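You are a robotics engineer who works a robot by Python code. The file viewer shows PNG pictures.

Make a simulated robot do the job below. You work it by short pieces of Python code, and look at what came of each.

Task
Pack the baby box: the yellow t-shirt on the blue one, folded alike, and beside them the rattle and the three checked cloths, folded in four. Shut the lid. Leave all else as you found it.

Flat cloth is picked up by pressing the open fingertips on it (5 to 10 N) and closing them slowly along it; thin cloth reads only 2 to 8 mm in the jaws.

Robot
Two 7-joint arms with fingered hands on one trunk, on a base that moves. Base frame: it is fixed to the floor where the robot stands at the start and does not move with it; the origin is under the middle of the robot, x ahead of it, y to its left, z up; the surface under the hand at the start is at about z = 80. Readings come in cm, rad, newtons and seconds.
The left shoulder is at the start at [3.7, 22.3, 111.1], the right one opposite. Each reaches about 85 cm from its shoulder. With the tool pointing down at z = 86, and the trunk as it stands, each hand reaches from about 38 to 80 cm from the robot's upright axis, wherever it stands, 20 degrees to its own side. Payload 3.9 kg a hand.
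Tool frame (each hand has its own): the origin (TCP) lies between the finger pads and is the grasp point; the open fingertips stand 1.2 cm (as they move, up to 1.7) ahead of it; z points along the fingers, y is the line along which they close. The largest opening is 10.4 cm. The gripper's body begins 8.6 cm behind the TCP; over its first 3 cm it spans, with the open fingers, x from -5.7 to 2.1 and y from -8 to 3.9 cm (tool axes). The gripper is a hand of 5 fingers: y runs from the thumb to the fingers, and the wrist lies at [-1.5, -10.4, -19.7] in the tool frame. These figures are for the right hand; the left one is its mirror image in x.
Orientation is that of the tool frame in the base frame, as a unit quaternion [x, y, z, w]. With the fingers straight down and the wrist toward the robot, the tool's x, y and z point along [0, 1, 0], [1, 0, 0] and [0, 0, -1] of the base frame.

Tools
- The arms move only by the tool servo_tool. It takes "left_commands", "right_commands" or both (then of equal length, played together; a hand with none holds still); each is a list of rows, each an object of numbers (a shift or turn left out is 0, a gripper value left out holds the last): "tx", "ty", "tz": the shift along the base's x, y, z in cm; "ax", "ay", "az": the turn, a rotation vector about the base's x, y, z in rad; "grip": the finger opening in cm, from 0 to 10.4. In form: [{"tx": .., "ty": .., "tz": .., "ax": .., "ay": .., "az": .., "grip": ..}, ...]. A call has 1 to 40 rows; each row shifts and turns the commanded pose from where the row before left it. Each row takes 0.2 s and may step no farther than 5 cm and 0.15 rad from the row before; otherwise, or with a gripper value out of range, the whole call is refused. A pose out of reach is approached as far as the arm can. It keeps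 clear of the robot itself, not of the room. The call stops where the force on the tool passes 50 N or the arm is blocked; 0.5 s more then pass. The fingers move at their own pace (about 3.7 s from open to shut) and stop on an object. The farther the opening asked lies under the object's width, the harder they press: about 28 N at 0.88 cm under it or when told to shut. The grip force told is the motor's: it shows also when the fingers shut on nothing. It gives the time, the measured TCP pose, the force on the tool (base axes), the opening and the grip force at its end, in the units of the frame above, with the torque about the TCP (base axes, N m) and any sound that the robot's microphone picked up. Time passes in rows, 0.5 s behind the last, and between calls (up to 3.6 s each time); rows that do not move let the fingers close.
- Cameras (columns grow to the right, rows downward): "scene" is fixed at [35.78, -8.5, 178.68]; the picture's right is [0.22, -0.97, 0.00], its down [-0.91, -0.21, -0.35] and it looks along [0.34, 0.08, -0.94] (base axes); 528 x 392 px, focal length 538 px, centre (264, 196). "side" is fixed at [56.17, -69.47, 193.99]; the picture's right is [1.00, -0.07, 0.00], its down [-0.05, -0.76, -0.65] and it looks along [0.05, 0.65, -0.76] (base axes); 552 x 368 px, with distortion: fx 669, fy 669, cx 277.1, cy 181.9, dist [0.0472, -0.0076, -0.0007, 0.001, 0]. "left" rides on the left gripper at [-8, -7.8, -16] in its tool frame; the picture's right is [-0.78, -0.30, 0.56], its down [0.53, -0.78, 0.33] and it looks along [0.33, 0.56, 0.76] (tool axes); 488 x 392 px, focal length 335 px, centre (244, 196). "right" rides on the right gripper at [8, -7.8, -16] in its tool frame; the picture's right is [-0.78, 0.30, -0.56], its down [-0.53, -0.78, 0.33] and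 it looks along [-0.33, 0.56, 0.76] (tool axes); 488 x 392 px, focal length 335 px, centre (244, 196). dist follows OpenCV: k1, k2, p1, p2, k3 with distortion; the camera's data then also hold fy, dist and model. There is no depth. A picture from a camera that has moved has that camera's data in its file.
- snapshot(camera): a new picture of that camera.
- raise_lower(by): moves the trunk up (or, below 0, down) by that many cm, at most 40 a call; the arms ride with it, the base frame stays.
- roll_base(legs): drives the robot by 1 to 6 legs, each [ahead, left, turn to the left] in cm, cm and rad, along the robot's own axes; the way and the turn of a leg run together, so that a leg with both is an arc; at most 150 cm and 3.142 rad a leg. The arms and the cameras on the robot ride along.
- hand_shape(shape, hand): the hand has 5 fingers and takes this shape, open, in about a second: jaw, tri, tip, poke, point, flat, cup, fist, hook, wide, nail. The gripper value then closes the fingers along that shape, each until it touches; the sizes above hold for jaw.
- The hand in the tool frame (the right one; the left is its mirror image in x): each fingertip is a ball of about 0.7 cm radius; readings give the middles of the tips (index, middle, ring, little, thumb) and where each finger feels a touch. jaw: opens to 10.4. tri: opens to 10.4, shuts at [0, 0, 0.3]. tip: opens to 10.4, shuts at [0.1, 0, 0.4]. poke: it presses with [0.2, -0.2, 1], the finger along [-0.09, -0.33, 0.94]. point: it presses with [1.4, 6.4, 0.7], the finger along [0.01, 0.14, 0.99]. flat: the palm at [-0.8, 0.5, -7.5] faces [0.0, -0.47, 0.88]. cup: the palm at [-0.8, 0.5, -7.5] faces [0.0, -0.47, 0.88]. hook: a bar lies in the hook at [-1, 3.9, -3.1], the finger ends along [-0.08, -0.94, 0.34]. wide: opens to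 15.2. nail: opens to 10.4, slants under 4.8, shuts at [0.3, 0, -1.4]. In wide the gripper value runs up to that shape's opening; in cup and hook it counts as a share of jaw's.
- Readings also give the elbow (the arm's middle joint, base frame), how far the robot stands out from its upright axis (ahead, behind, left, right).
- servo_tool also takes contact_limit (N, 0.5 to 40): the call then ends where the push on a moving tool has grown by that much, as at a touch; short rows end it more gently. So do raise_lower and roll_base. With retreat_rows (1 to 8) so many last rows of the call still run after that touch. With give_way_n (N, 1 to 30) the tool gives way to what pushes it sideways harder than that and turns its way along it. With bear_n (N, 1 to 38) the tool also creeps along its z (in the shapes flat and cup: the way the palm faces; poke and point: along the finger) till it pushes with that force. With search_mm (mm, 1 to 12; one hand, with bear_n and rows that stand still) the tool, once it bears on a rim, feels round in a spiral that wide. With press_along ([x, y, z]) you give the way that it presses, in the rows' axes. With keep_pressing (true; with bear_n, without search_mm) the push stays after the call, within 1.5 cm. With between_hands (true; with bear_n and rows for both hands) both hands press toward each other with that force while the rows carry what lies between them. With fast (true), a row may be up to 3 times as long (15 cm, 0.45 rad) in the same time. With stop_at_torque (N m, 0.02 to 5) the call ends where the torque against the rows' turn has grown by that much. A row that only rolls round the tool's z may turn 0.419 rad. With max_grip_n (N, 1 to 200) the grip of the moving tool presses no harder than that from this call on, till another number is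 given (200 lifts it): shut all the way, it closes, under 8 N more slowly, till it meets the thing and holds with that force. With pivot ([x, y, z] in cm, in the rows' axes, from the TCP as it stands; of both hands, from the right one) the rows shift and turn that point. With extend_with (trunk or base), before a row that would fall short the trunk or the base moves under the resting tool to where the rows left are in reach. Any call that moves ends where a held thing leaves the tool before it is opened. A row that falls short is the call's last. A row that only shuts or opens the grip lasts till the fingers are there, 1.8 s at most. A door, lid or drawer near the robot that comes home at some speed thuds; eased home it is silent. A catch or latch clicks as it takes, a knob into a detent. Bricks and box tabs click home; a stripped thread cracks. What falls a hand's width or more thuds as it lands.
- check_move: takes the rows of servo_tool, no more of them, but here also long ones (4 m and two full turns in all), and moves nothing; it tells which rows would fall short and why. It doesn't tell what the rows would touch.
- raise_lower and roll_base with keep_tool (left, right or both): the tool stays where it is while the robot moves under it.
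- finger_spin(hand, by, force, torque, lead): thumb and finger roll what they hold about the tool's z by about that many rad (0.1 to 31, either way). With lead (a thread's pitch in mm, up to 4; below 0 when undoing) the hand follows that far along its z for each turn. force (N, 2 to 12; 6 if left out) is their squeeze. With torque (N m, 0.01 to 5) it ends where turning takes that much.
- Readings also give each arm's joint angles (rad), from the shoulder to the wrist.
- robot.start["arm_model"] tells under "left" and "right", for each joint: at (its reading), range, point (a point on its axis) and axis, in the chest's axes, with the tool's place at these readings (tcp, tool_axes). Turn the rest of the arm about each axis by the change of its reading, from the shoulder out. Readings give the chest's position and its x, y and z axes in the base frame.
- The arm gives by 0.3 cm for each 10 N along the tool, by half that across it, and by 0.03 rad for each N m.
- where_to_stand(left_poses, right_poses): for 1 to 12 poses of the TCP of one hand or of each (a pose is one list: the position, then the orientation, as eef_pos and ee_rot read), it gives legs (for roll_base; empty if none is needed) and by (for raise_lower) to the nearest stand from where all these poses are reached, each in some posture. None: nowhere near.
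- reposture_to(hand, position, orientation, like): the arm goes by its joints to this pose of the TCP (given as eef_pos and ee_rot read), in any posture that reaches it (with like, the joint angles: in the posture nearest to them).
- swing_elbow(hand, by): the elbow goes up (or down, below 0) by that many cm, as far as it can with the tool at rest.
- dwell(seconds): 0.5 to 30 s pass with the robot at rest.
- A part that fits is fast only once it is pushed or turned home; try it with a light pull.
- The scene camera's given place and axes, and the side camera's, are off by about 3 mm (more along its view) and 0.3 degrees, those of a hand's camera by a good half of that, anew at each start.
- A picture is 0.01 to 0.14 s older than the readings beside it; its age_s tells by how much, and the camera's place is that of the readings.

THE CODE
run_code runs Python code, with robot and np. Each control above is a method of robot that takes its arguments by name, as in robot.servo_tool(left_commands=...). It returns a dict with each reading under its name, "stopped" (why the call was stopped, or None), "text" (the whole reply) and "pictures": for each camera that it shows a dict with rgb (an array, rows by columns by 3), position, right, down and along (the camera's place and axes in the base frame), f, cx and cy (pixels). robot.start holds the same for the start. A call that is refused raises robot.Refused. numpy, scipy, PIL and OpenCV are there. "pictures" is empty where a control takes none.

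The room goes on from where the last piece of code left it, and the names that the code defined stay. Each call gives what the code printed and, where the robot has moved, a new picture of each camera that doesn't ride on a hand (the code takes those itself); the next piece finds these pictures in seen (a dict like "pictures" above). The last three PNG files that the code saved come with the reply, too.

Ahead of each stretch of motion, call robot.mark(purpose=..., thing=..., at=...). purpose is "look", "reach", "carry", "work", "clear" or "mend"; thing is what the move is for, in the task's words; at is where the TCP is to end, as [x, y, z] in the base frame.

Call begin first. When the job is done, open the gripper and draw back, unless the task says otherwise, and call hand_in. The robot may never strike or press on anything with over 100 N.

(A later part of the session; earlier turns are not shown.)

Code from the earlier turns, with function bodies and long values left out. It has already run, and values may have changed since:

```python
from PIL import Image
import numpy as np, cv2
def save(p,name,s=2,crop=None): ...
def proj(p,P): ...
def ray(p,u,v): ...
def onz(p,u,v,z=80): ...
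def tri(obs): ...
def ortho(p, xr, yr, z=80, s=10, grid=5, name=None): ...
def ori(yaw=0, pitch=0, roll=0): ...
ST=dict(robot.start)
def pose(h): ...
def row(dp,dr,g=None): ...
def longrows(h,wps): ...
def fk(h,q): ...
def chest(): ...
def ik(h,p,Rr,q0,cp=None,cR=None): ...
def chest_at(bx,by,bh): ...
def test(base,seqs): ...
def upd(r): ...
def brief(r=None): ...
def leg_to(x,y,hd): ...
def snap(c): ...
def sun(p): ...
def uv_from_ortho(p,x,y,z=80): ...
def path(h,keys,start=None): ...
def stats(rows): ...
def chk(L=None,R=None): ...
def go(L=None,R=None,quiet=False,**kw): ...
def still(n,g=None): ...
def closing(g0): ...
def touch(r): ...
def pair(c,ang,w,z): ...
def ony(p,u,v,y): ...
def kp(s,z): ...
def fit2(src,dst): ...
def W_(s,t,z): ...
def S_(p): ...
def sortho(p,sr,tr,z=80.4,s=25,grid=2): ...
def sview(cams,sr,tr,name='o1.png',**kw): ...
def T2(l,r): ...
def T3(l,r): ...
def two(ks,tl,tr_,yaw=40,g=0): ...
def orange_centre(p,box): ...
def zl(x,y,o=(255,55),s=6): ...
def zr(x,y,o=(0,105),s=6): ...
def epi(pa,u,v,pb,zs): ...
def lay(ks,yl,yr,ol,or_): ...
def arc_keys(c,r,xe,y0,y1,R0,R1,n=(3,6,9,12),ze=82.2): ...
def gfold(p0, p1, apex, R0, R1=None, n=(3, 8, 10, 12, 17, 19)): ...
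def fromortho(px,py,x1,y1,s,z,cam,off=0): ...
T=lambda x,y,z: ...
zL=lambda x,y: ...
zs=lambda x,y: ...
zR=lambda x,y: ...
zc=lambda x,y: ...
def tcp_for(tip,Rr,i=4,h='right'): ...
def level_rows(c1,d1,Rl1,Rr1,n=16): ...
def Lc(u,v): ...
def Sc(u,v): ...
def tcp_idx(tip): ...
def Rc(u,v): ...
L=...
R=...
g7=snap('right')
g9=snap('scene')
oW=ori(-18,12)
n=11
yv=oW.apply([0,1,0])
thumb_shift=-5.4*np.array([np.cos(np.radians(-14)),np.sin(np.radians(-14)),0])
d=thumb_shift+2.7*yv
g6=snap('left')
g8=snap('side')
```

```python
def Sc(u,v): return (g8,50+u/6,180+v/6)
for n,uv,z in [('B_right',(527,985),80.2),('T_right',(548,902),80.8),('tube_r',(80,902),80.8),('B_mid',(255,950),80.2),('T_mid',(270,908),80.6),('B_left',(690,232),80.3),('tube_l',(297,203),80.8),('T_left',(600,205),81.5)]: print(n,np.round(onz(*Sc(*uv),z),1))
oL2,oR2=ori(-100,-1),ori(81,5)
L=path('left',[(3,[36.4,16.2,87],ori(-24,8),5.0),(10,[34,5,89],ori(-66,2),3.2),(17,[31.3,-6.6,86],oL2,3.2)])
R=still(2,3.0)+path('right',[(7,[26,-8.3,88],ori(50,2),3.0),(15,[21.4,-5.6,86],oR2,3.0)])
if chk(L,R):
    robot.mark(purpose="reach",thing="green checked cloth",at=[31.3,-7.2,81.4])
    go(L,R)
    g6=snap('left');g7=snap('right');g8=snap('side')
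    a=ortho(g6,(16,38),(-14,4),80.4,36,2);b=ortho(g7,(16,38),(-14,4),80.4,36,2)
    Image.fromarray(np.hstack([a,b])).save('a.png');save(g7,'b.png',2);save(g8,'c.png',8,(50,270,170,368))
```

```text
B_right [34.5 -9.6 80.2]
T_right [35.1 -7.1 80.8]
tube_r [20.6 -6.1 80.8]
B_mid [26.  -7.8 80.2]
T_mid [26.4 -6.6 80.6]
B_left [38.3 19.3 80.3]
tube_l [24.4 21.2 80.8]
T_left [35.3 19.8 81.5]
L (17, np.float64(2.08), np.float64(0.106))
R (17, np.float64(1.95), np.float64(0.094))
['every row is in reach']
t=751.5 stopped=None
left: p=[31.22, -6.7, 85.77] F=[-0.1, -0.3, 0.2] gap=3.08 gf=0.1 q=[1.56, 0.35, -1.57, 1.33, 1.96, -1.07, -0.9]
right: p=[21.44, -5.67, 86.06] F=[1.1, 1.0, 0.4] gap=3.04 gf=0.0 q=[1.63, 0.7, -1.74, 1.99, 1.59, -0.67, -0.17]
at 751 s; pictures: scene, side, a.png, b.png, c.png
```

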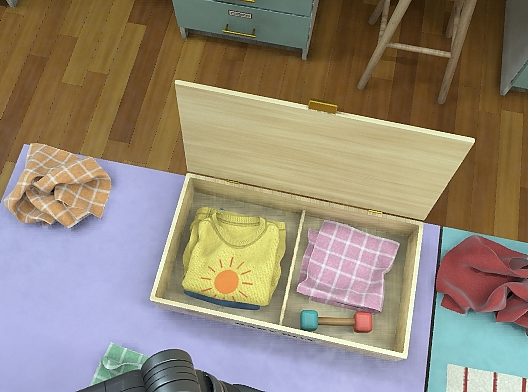

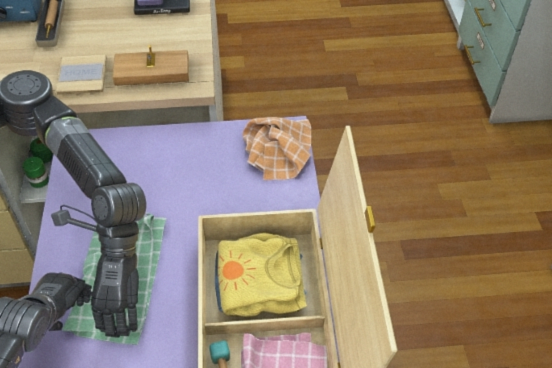

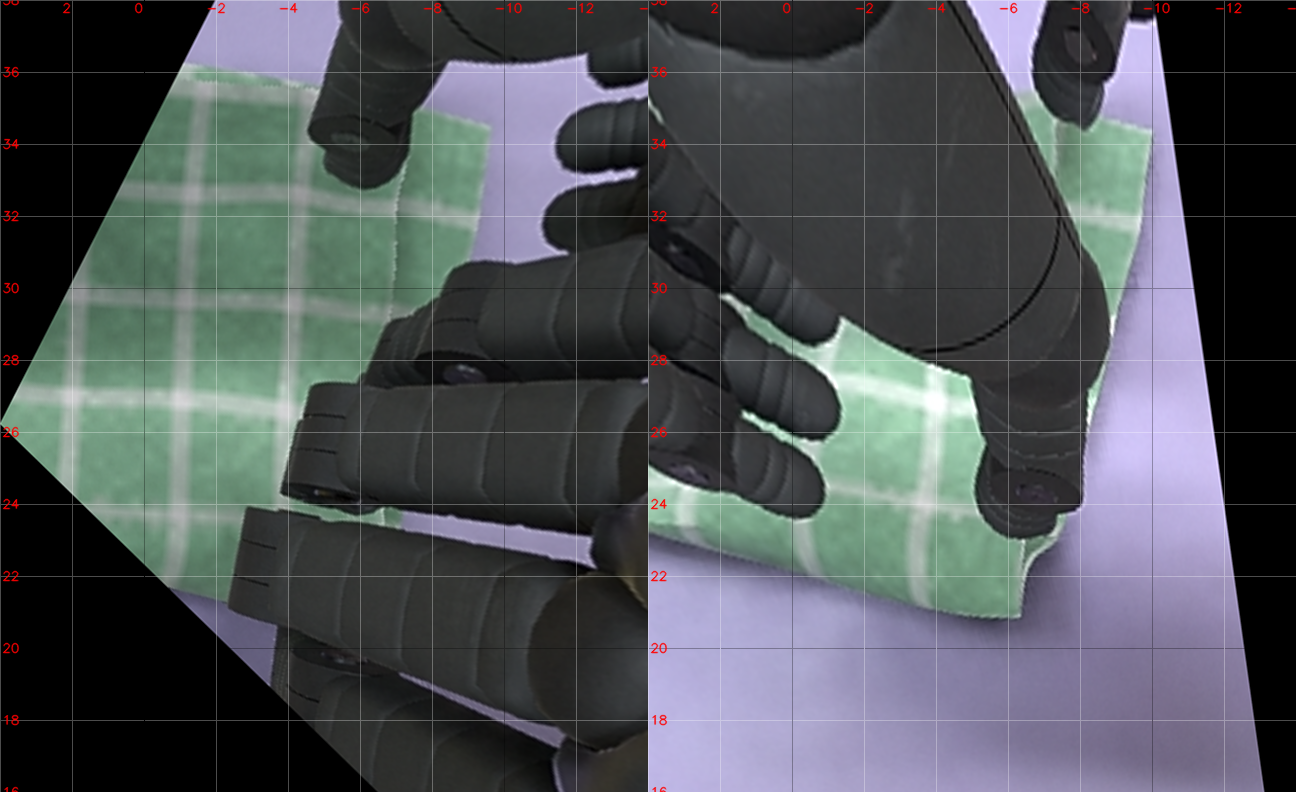

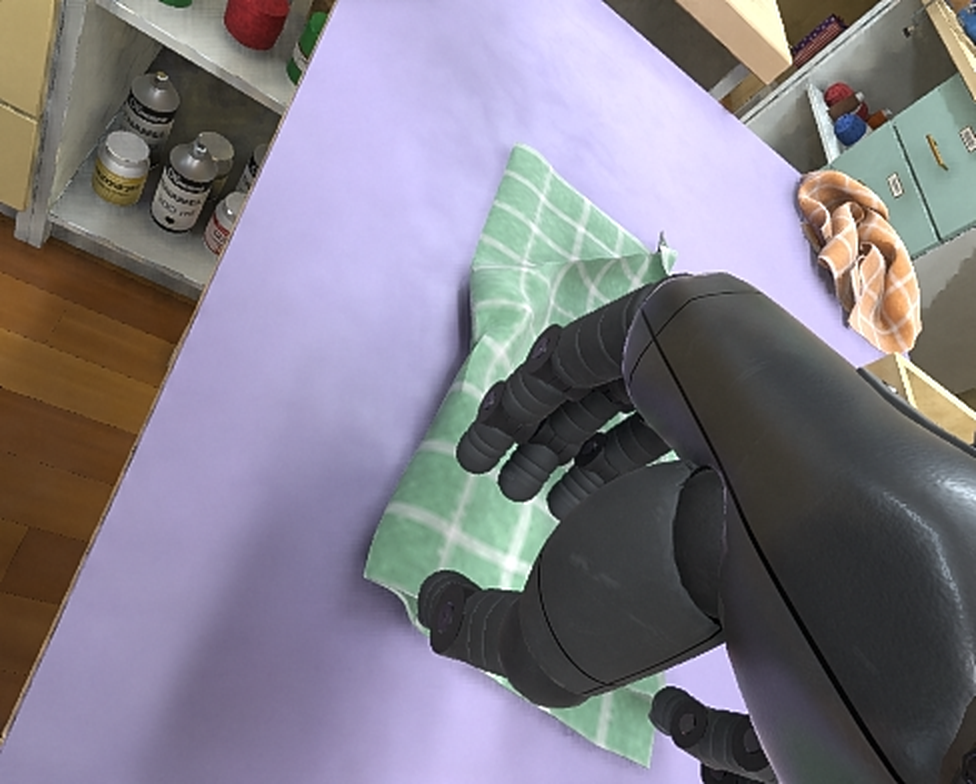

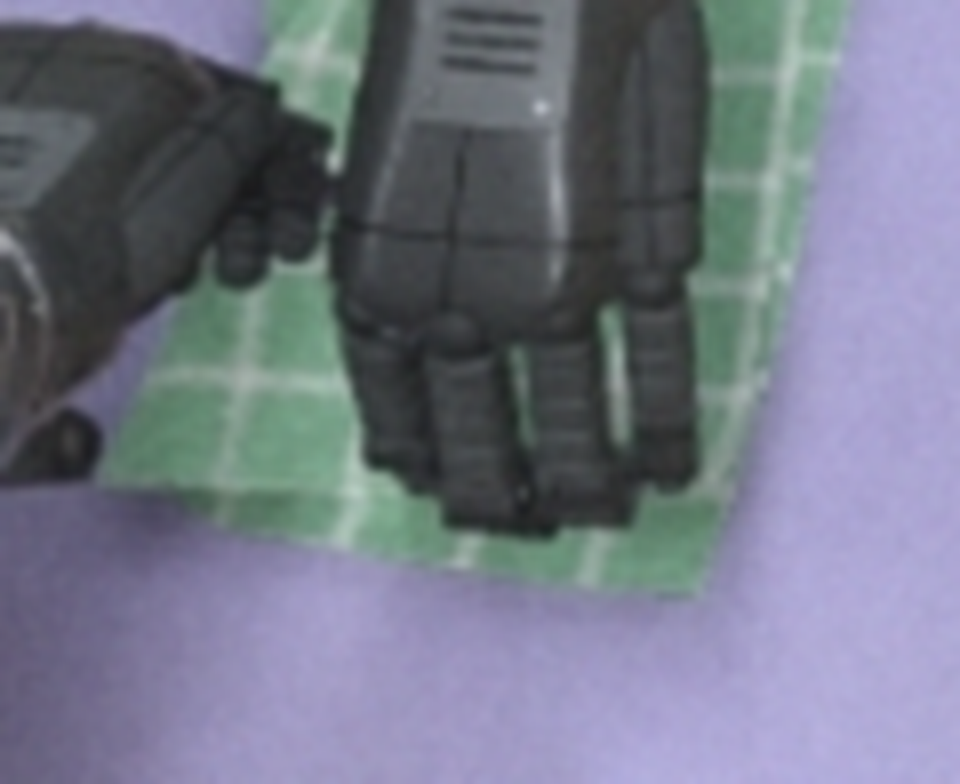

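```python
oL2,oR2=ori(-100,-3),ori(81,7)
go(path('left',[(5,[32.65,-6.35,82.0],oL2,3.6)]),path('right',[(5,[22.3,-4.95,82.1],oR2,2.8)]),quiet=True)
go(still(4),still(4),bear_n=7)
Lr=closing(3.6);Rr_=closing(2.8);Rr_=Rr_+still(len(Lr)-len(Rr_),0)
r=go(Lr,Rr_,bear_n=7,max_grip_n=13)
pl,_=pose('left');pr,_=pose('right')
if r['stopped'] is None:
    robot.mark(purpose="work",thing="green checked cloth",at=[25,17,82.5])
    go(path('left',[(4,[pl[0]+0.4,pl[1]+2.6,84.8],oL2,0)]),path('right',[(4,[pr[0]+0.4,pr[1]+2.6,84.8],oR2,0)]))
g6=snap('left');g7=snap('right');g8=snap('side')
save(g6,'a.png',2);save(g7,'b.png',2);save(g8,'c.png',8,(50,270,170,368))
```

```text
t=755.1 stopped=None
left: p=[32.72, -6.2, 81.39] F=[-1.2, -0.1, 5.4] gap=3.5 gf=0.1 q=[1.49, 0.3, -1.58, 1.22, 1.92, -1.07, -0.98]
right: p=[22.3, -4.78, 81.46] F=[1.2, -0.3, 7.0] gap=2.88 gf=0.2 q=[1.55, 0.65, -1.79, 1.91, 1.52, -0.58, -0.2]
t=756.6 stopped=stopped in row 2 (left hand): the held thing left the tool; the commanded pose is now the measured one
left: p=[32.75, -6.19, 81.45] F=[0.1, 0.5, 4.4] gap=2.68 gf=0.1 q=[1.49, 0.3, -1.58, 1.22, 1.92, -1.08, -0.98]
right: p=[22.3, -4.71, 81.15] F=[1.0, 1.3, 1.4] gap=1.43 gf=8.2 q=[1.55, 0.65, -1.79, 1.91, 1.52, -0.57, -0.2]
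at 757 s; pictures: scene, side, a.png, b.png, c.png
```

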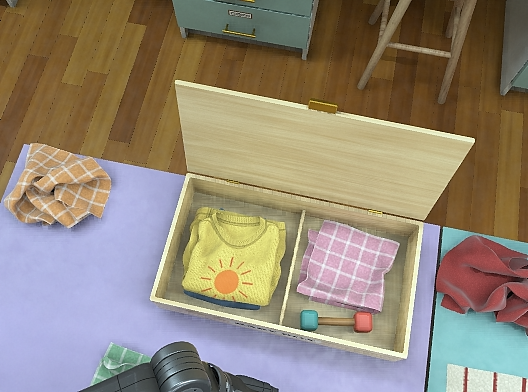

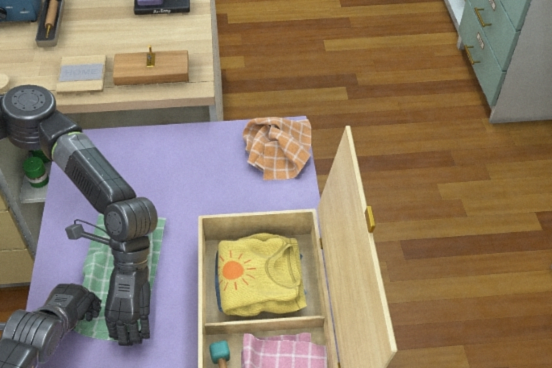

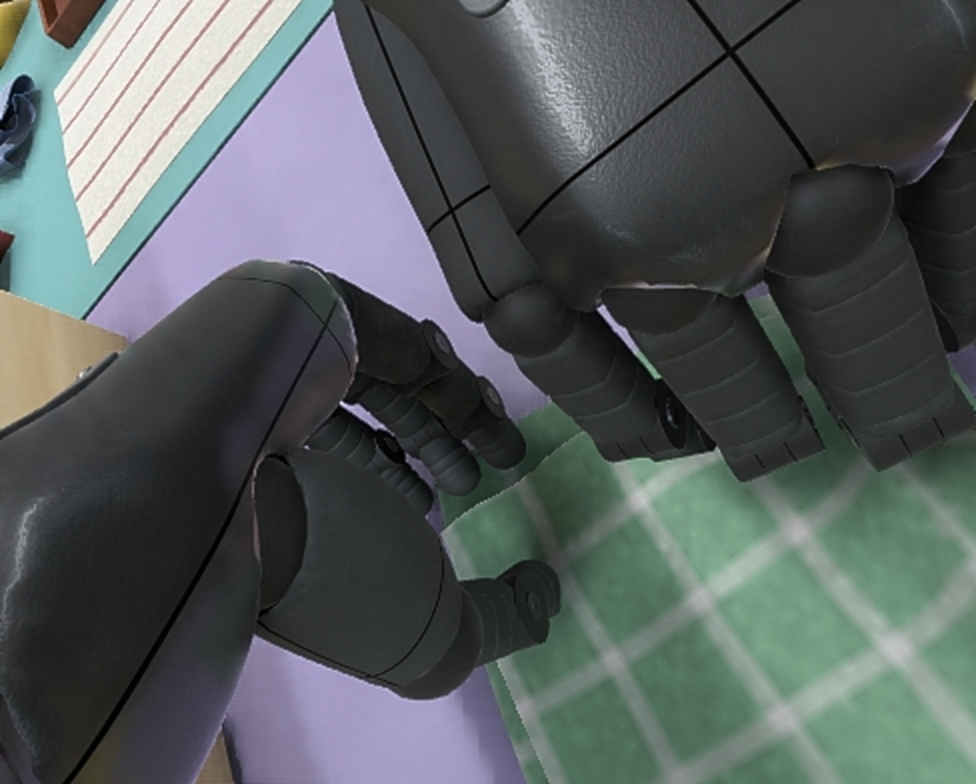

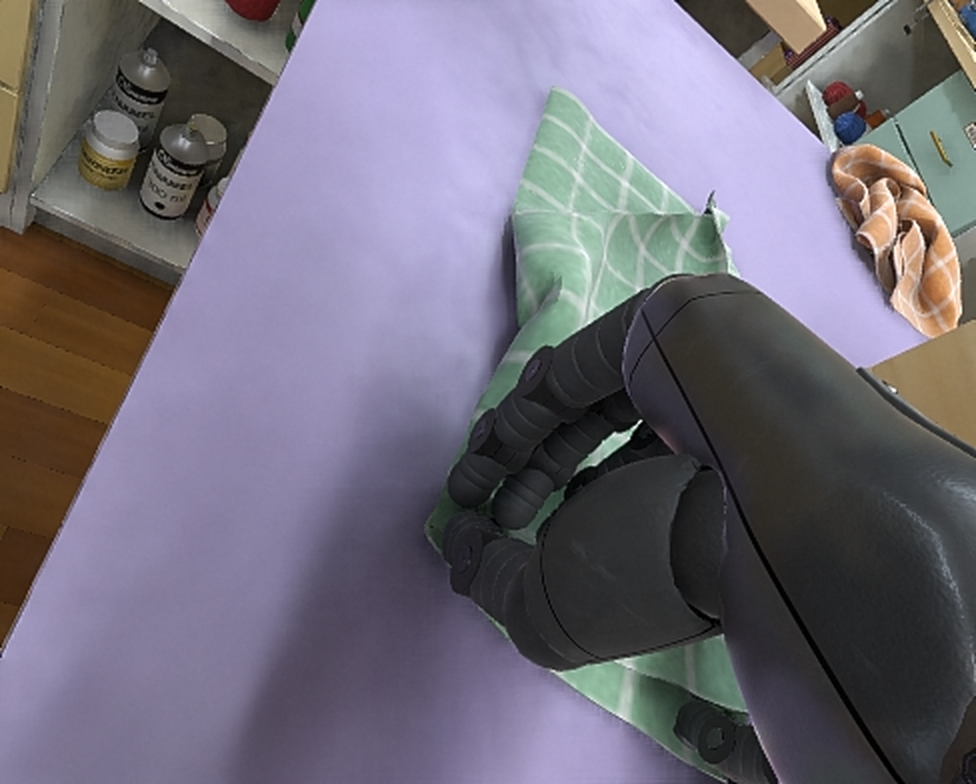

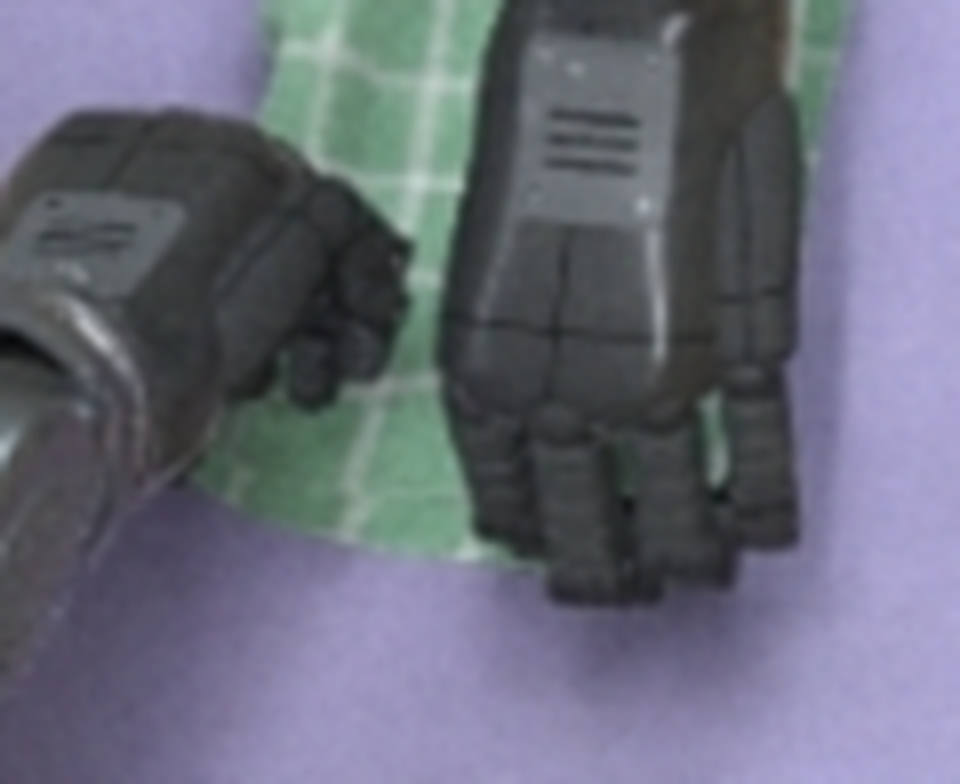

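```python
Lr=still(2)+closing(2.7);Rr_=still(2)+still(len(Lr)-2,0)
r=go(Lr,Rr_,bear_n=7,max_grip_n=13)
pl,_=pose('left');pr,_=pose('right')
if r['stopped'] is None:
    robot.mark(purpose="work",thing="green checked cloth",at=[25,17,82.5])
    go(path('left',[(4,[pl[0]+0.4,pl[1]+2.6,84.8],oL2,0)]),path('right',[(4,[pr[0]+0.4,pr[1]+2.6,84.8],oR2,0)]))
g6=snap('left');g7=snap('right');g8=snap('side')
save(g6,'a.png',2);save(g7,'b.png',2);save(g8,'c.png',8,(50,270,170,368))
```

```text
t=758.4 stopped=stopped in row 4 (left hand): the held thing left the tool; the commanded pose is now the measured one
left: p=[32.76, -6.35, 81.23] F=[-0.4, -0.7, 1.4] gap=1.72 gf=12.4 q=[1.49, 0.3, -1.58, 1.21, 1.92, -1.07, -0.98]
right: p=[22.36, -4.7, 81.13] F=[1.1, 1.9, 2.7] gap=0.51 gf=13.0 q=[1.54, 0.65, -1.79, 1.91, 1.52, -0.57, -0.2]
at 759 s; pictures: scene, side, a.png, b.png, c.png
```

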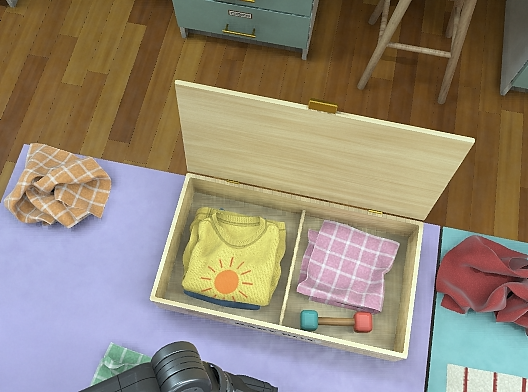

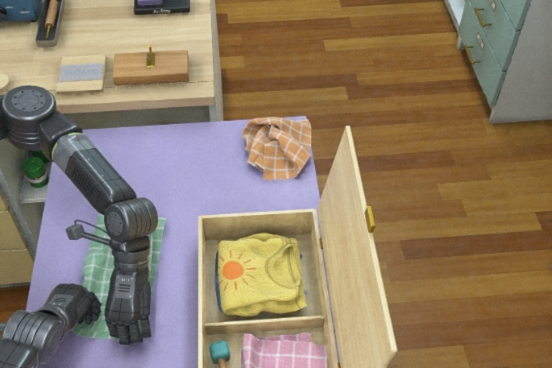

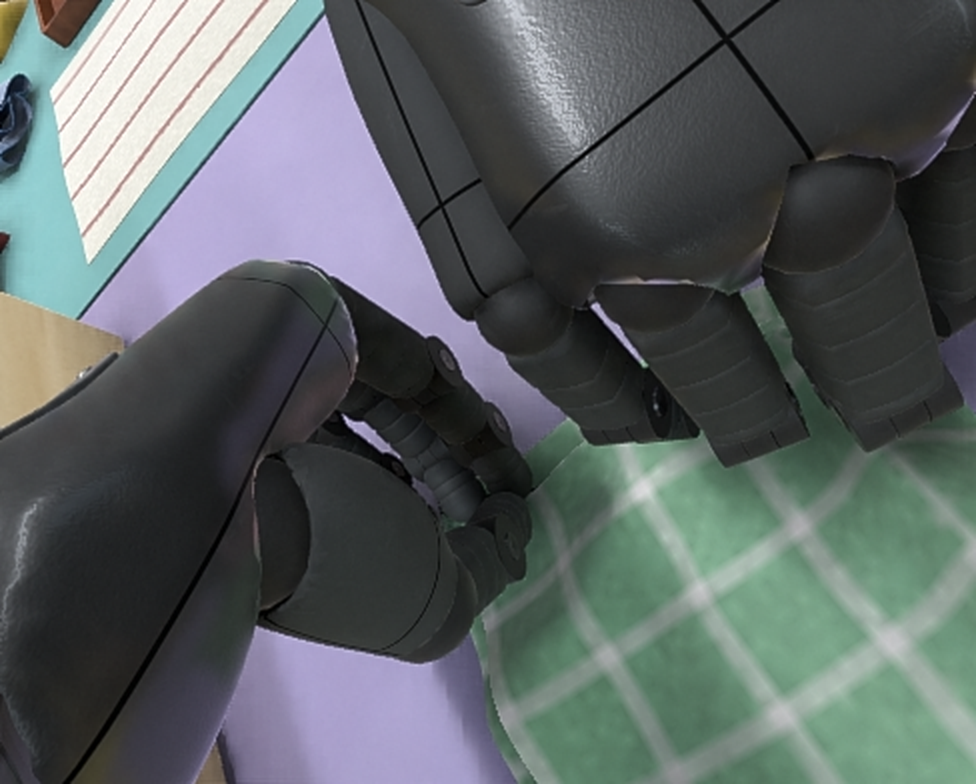

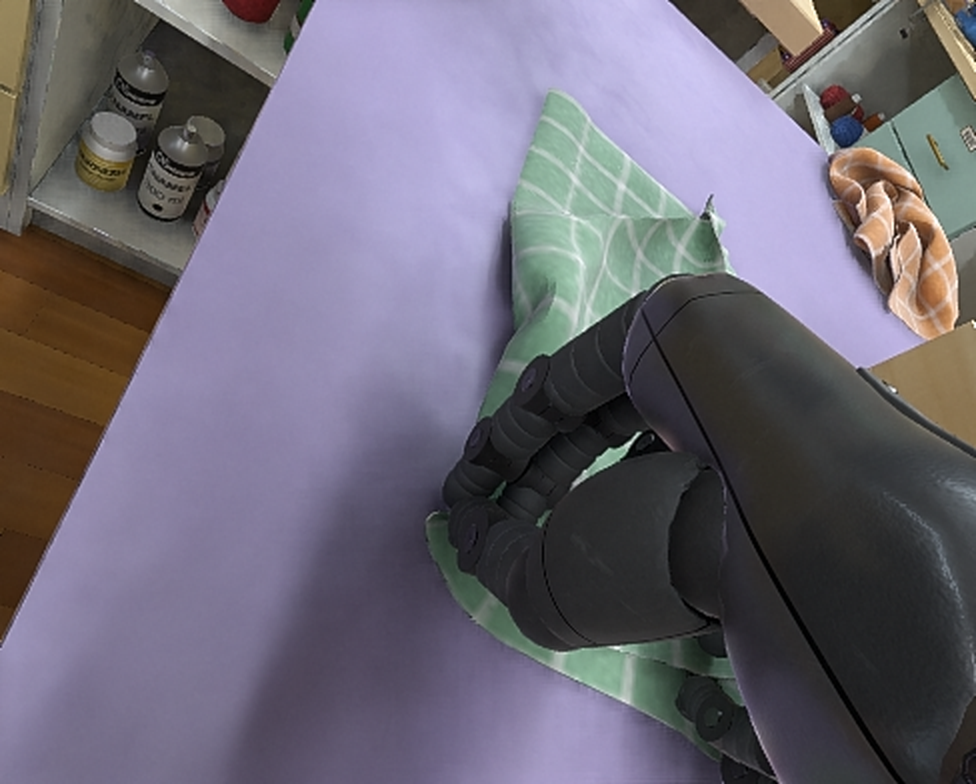

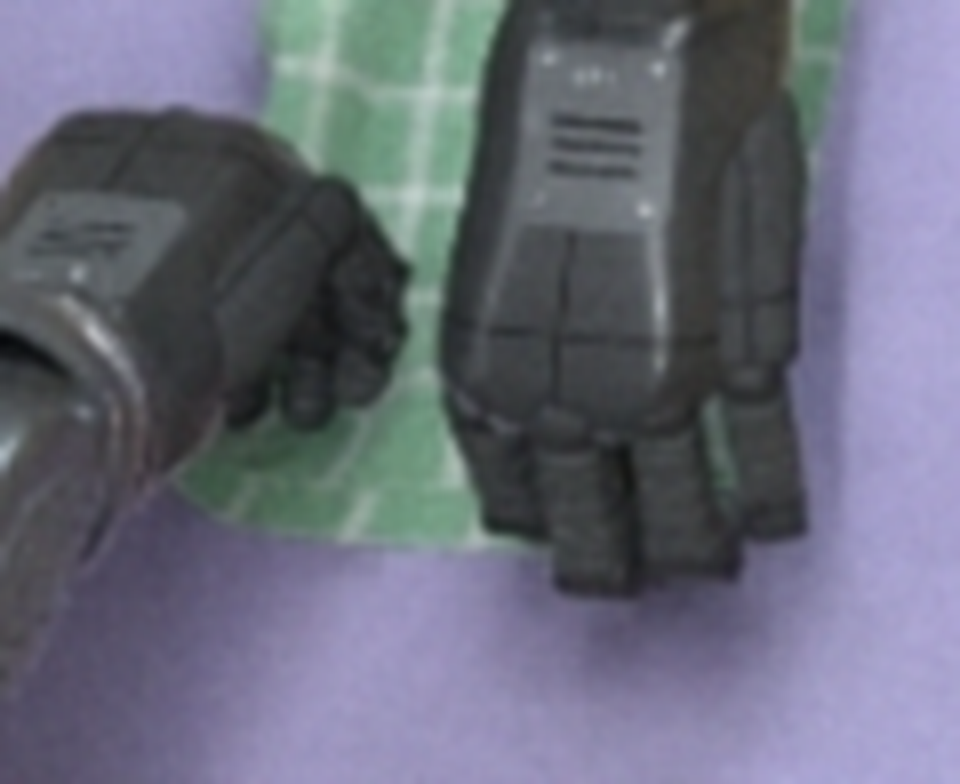

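```python
r=go(still(3,0),still(3,0),max_grip_n=13)
pl,_=pose('left');pr,_=pose('right')
robot.mark(purpose="work",thing="green checked cloth",at=[25,17,82.5])
go(path('left',[(4,[pl[0]+0.3,pl[1]+2.2,84.8],oL2,0)]),path('right',[(4,[pr[0]+0.3,pr[1]+2.2,84.8],oR2,0)]))
g6=snap('left');g7=snap('right');g8=snap('side')
save(g6,'a.png',2);save(g7,'b.png',2);save(g8,'c.png',8,(50,270,170,368))
```

```text
t=761.3 stopped=None
left: p=[32.7, -6.31, 81.33] F=[-1.4, -0.2, 4.5] gap=0.0 gf=13.1 q=[1.49, 0.3, -1.58, 1.22, 1.92, -1.08, -0.98]
right: p=[22.34, -4.71, 81.15] F=[1.6, 1.6, 2.4] gap=0.4 gf=13.1 q=[1.54, 0.65, -1.79, 1.91, 1.52, -0.57, -0.2]
t=762.4 stopped=stopped in row 4 (right hand): the held thing left the tool; the commanded pose is now the measured one
left: p=[33.02, -4.3, 84.29] F=[-0.1, -0.5, 0.1] gap=0.0 gf=12.7 q=[1.53, 0.35, -1.55, 1.26, 1.94, -1.13, -0.97]
right: p=[22.6, -2.75, 84.33] F=[0.8, 1.2, 1.0] gap=0.0 gf=4.6 q=[1.59, 0.6, -1.75, 1.91, 1.53, -0.63, -0.14]
at 762 s; pictures: scene, side, a.png, b.png, c.png
```

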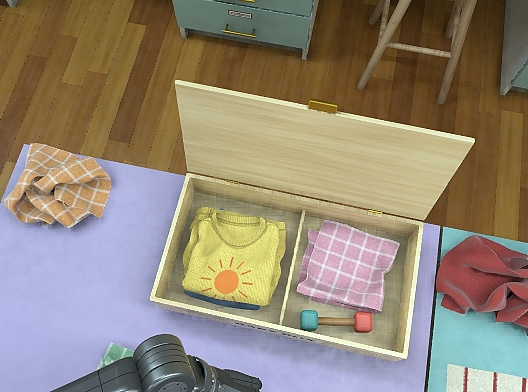

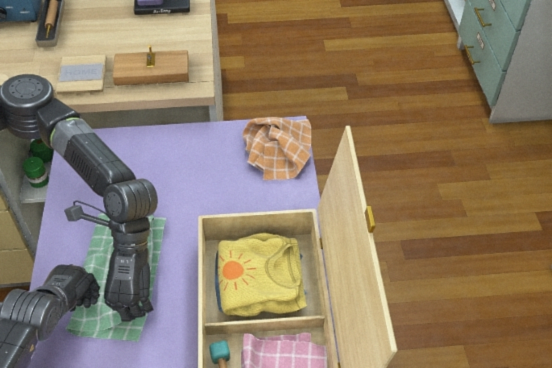

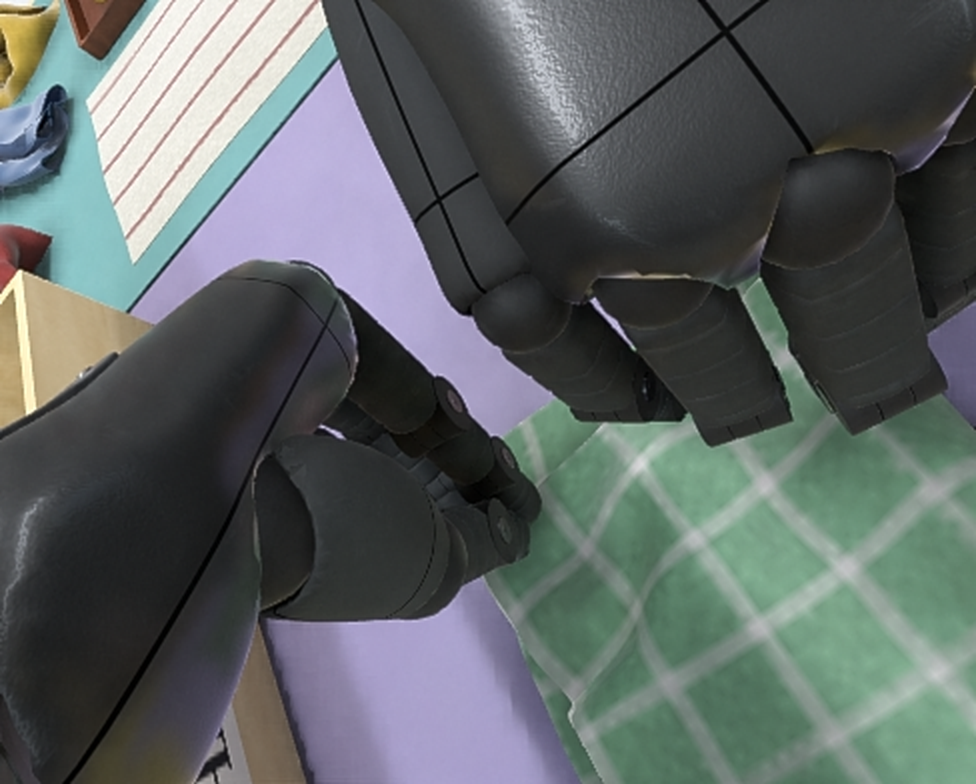

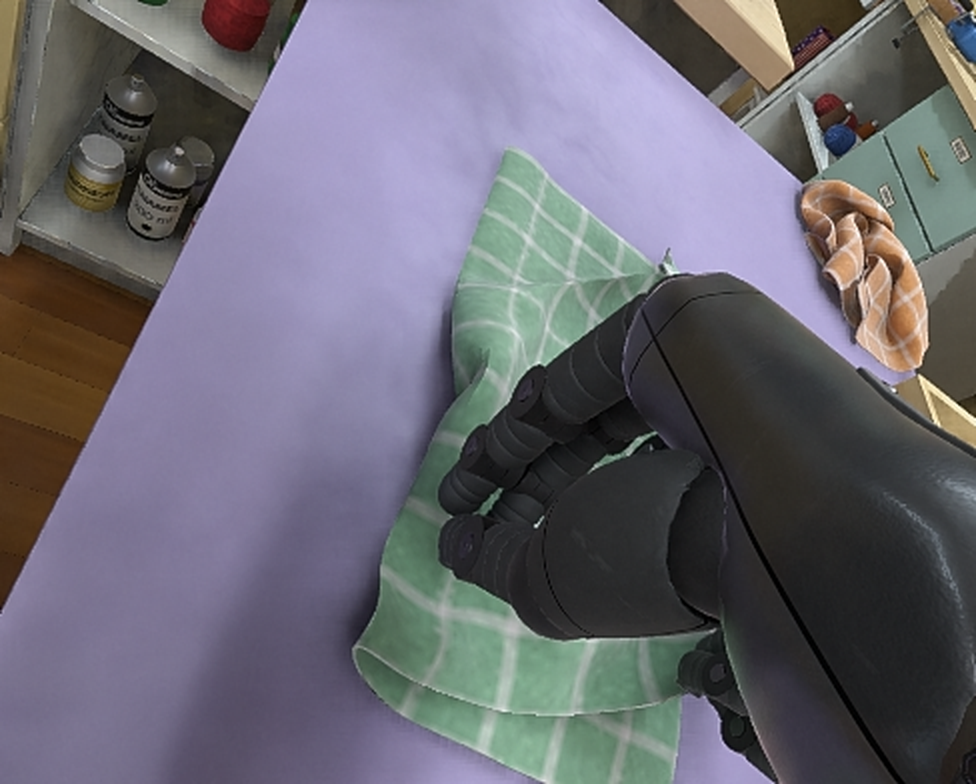

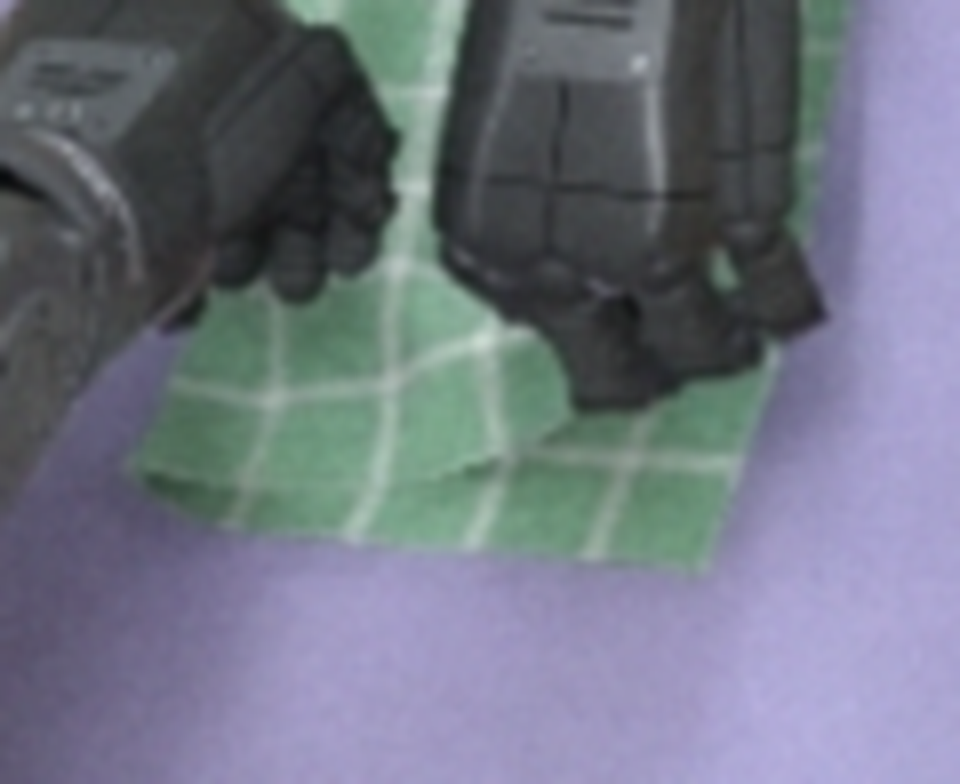

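```python
L=path('left',[(4,[32.6,-7.0,82.3],oL2,0),(8,[32.4,-8.2,82.2],oL2,2.6),(11,[32.1,-10.2,82.2],oL2,2.6),(13,[32.1,-10.6,84.2],oL2,2.6)])
R=path('right',[(5,[22.5,-4.6,85],oR2,3.0),(13,[22.4,-5.6,85],oR2,3.0)])
robot.mark(purpose="mend",thing="green checked cloth",at=[32.1,-10.6,84.2])
go(L,R)
g6=snap('left');g7=snap('right');g8=snap('side')
a=ortho(g6,(16,38),(-14,4),80.4,36,2);b=ortho(g7,(16,38),(-14,4),80.4,36,2)
Image.fromarray(np.hstack([a,b])).save('a.png');save(g7,'b.png',2);save(g6,'c.png',2)
```

```text
t=765.4 stopped=None
left: p=[32.07, -10.7, 84.21] F=[-0.1, -0.4, 0.0] gap=2.66 gf=0.1 q=[1.54, 0.21, -1.57, 1.2, 1.91, -1.08, -0.88]
right: p=[22.41, -5.64, 85.02] F=[1.0, 1.1, 0.4] gap=2.97 gf=0.0 q=[1.59, 0.7, -1.73, 1.96, 1.6, -0.64, -0.23]
at 765 s; pictures: scene, side, a.png, b.png, c.png
```

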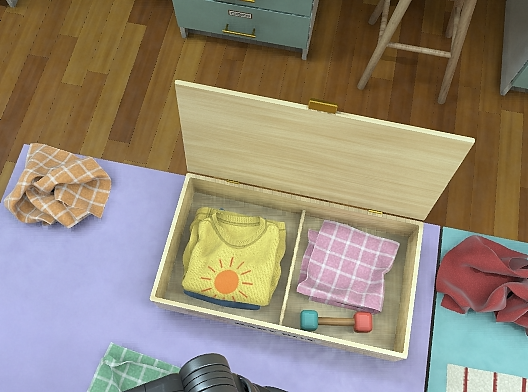

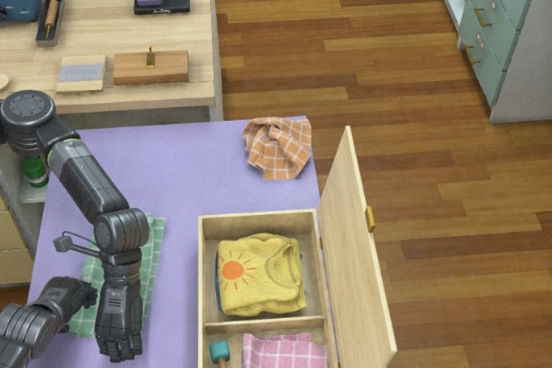

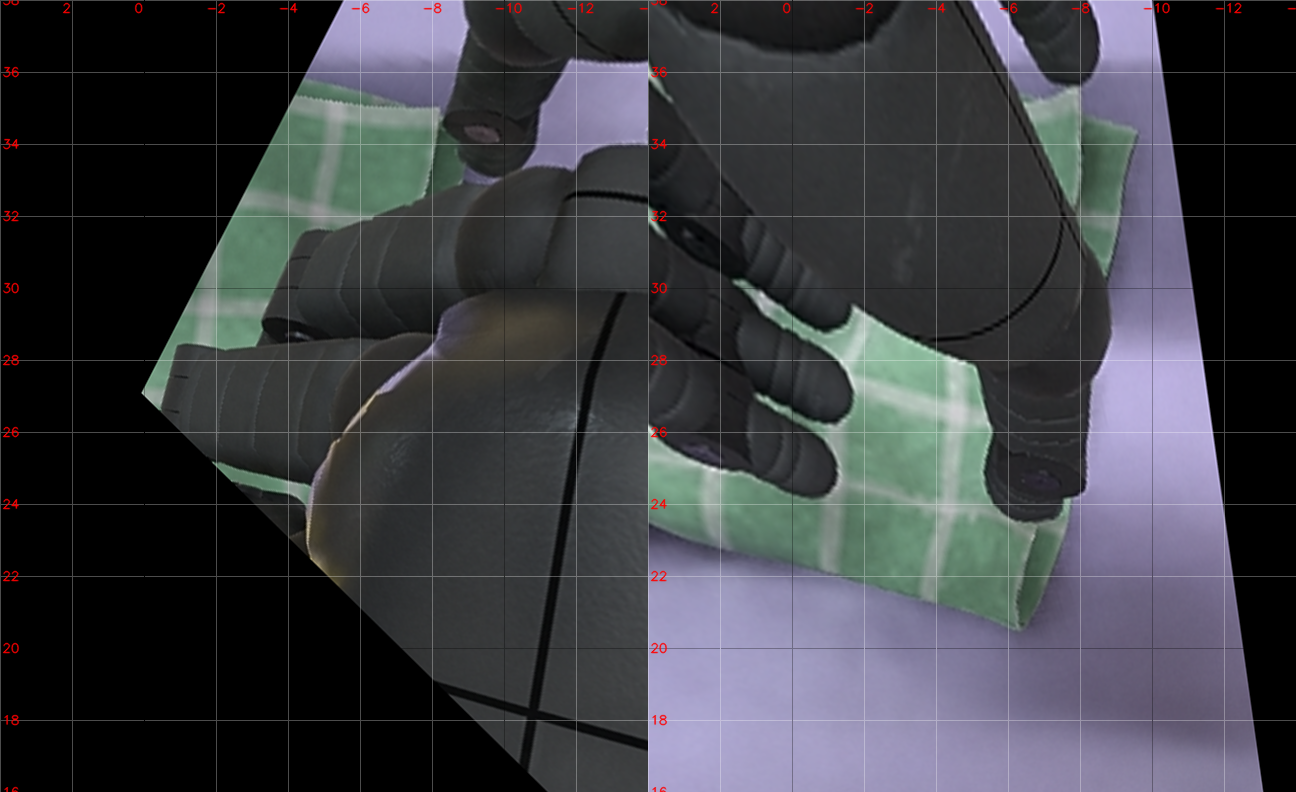

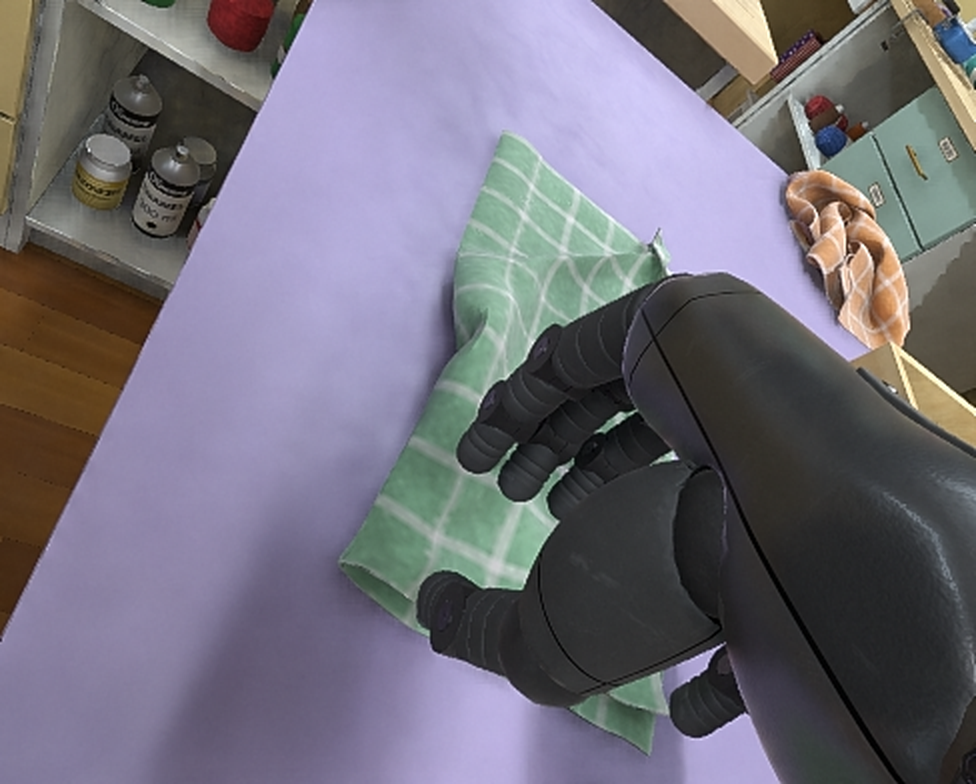

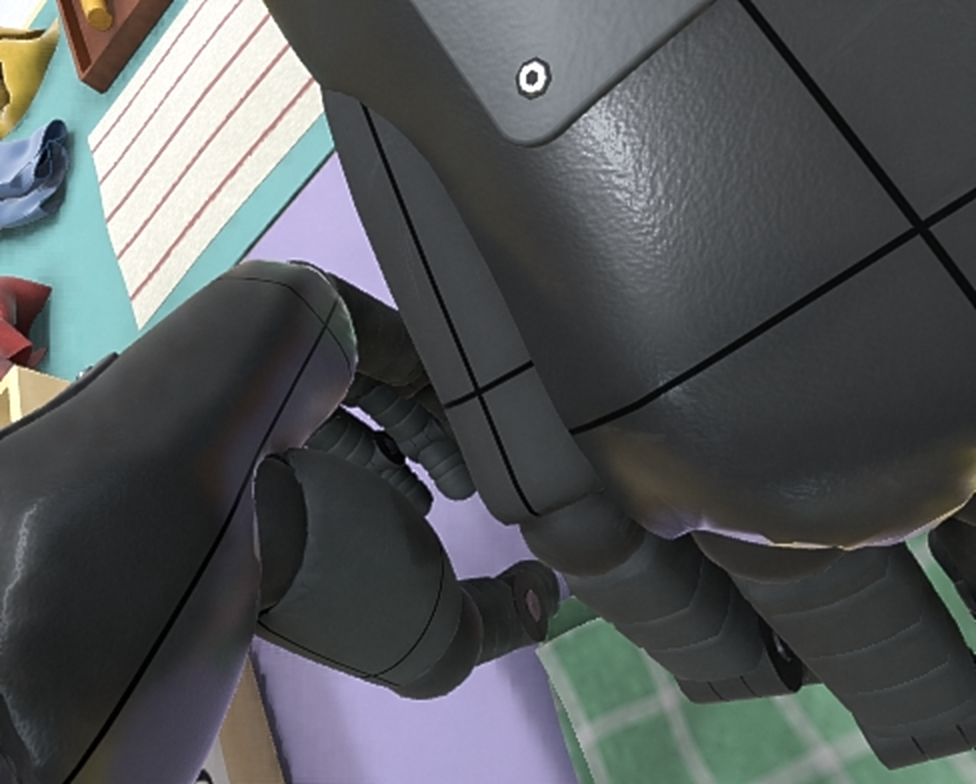

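```python
oLt=ori(-100,-3);oRs=ori(81,20)
L=path('left',[(5,[32.3,-1.5,87],oLt,3.0),(11,[23.6,-1.0,87],oLt,3.0),(15,[22.5,-5.4,84.6],oLt,3.0),(18,[22.5,-5.6,82.2],oLt,3.0)])
R=path('right',[(5,[22.2,-17,87],ori(81,10),4.6),(11,[32,-17,87],oRs,4.6),(18,[33,-14.5,86],oRs,4.6)])
if chk(L,R):
    robot.mark(purpose="reach",thing="green checked cloth",at=[22.5,-5.6,81.4])
    go(L,R)
    g6=snap('left');g7=snap('right');g8=snap('side')
    save(g6,'a.png',2);save(g7,'b.png',2);save(g8,'c.png',6,(30,230,200,368))
```

```text
L (18, np.float64(2.74), np.float64(0.001))
R (18, np.float64(3.35), np.float64(0.029))
['every row is in reach']
t=769.4 stopped=None
left: p=[22.5, -5.51, 82.23] F=[-0.1, -0.5, 0.2] gap=3.06 gf=0.2 q=[1.52, 0.48, -1.64, 1.73, 1.74, -0.95, -0.61]
right: p=[32.98, -14.49, 85.97] F=[0.8, 1.1, 0.8] gap=4.47 gf=0.0 q=[1.39, 0.82, -1.46, 1.54, 2.22, -0.79, -1.09]
at 769 s; pictures: scene, side, a.png, b.png, c.png
```

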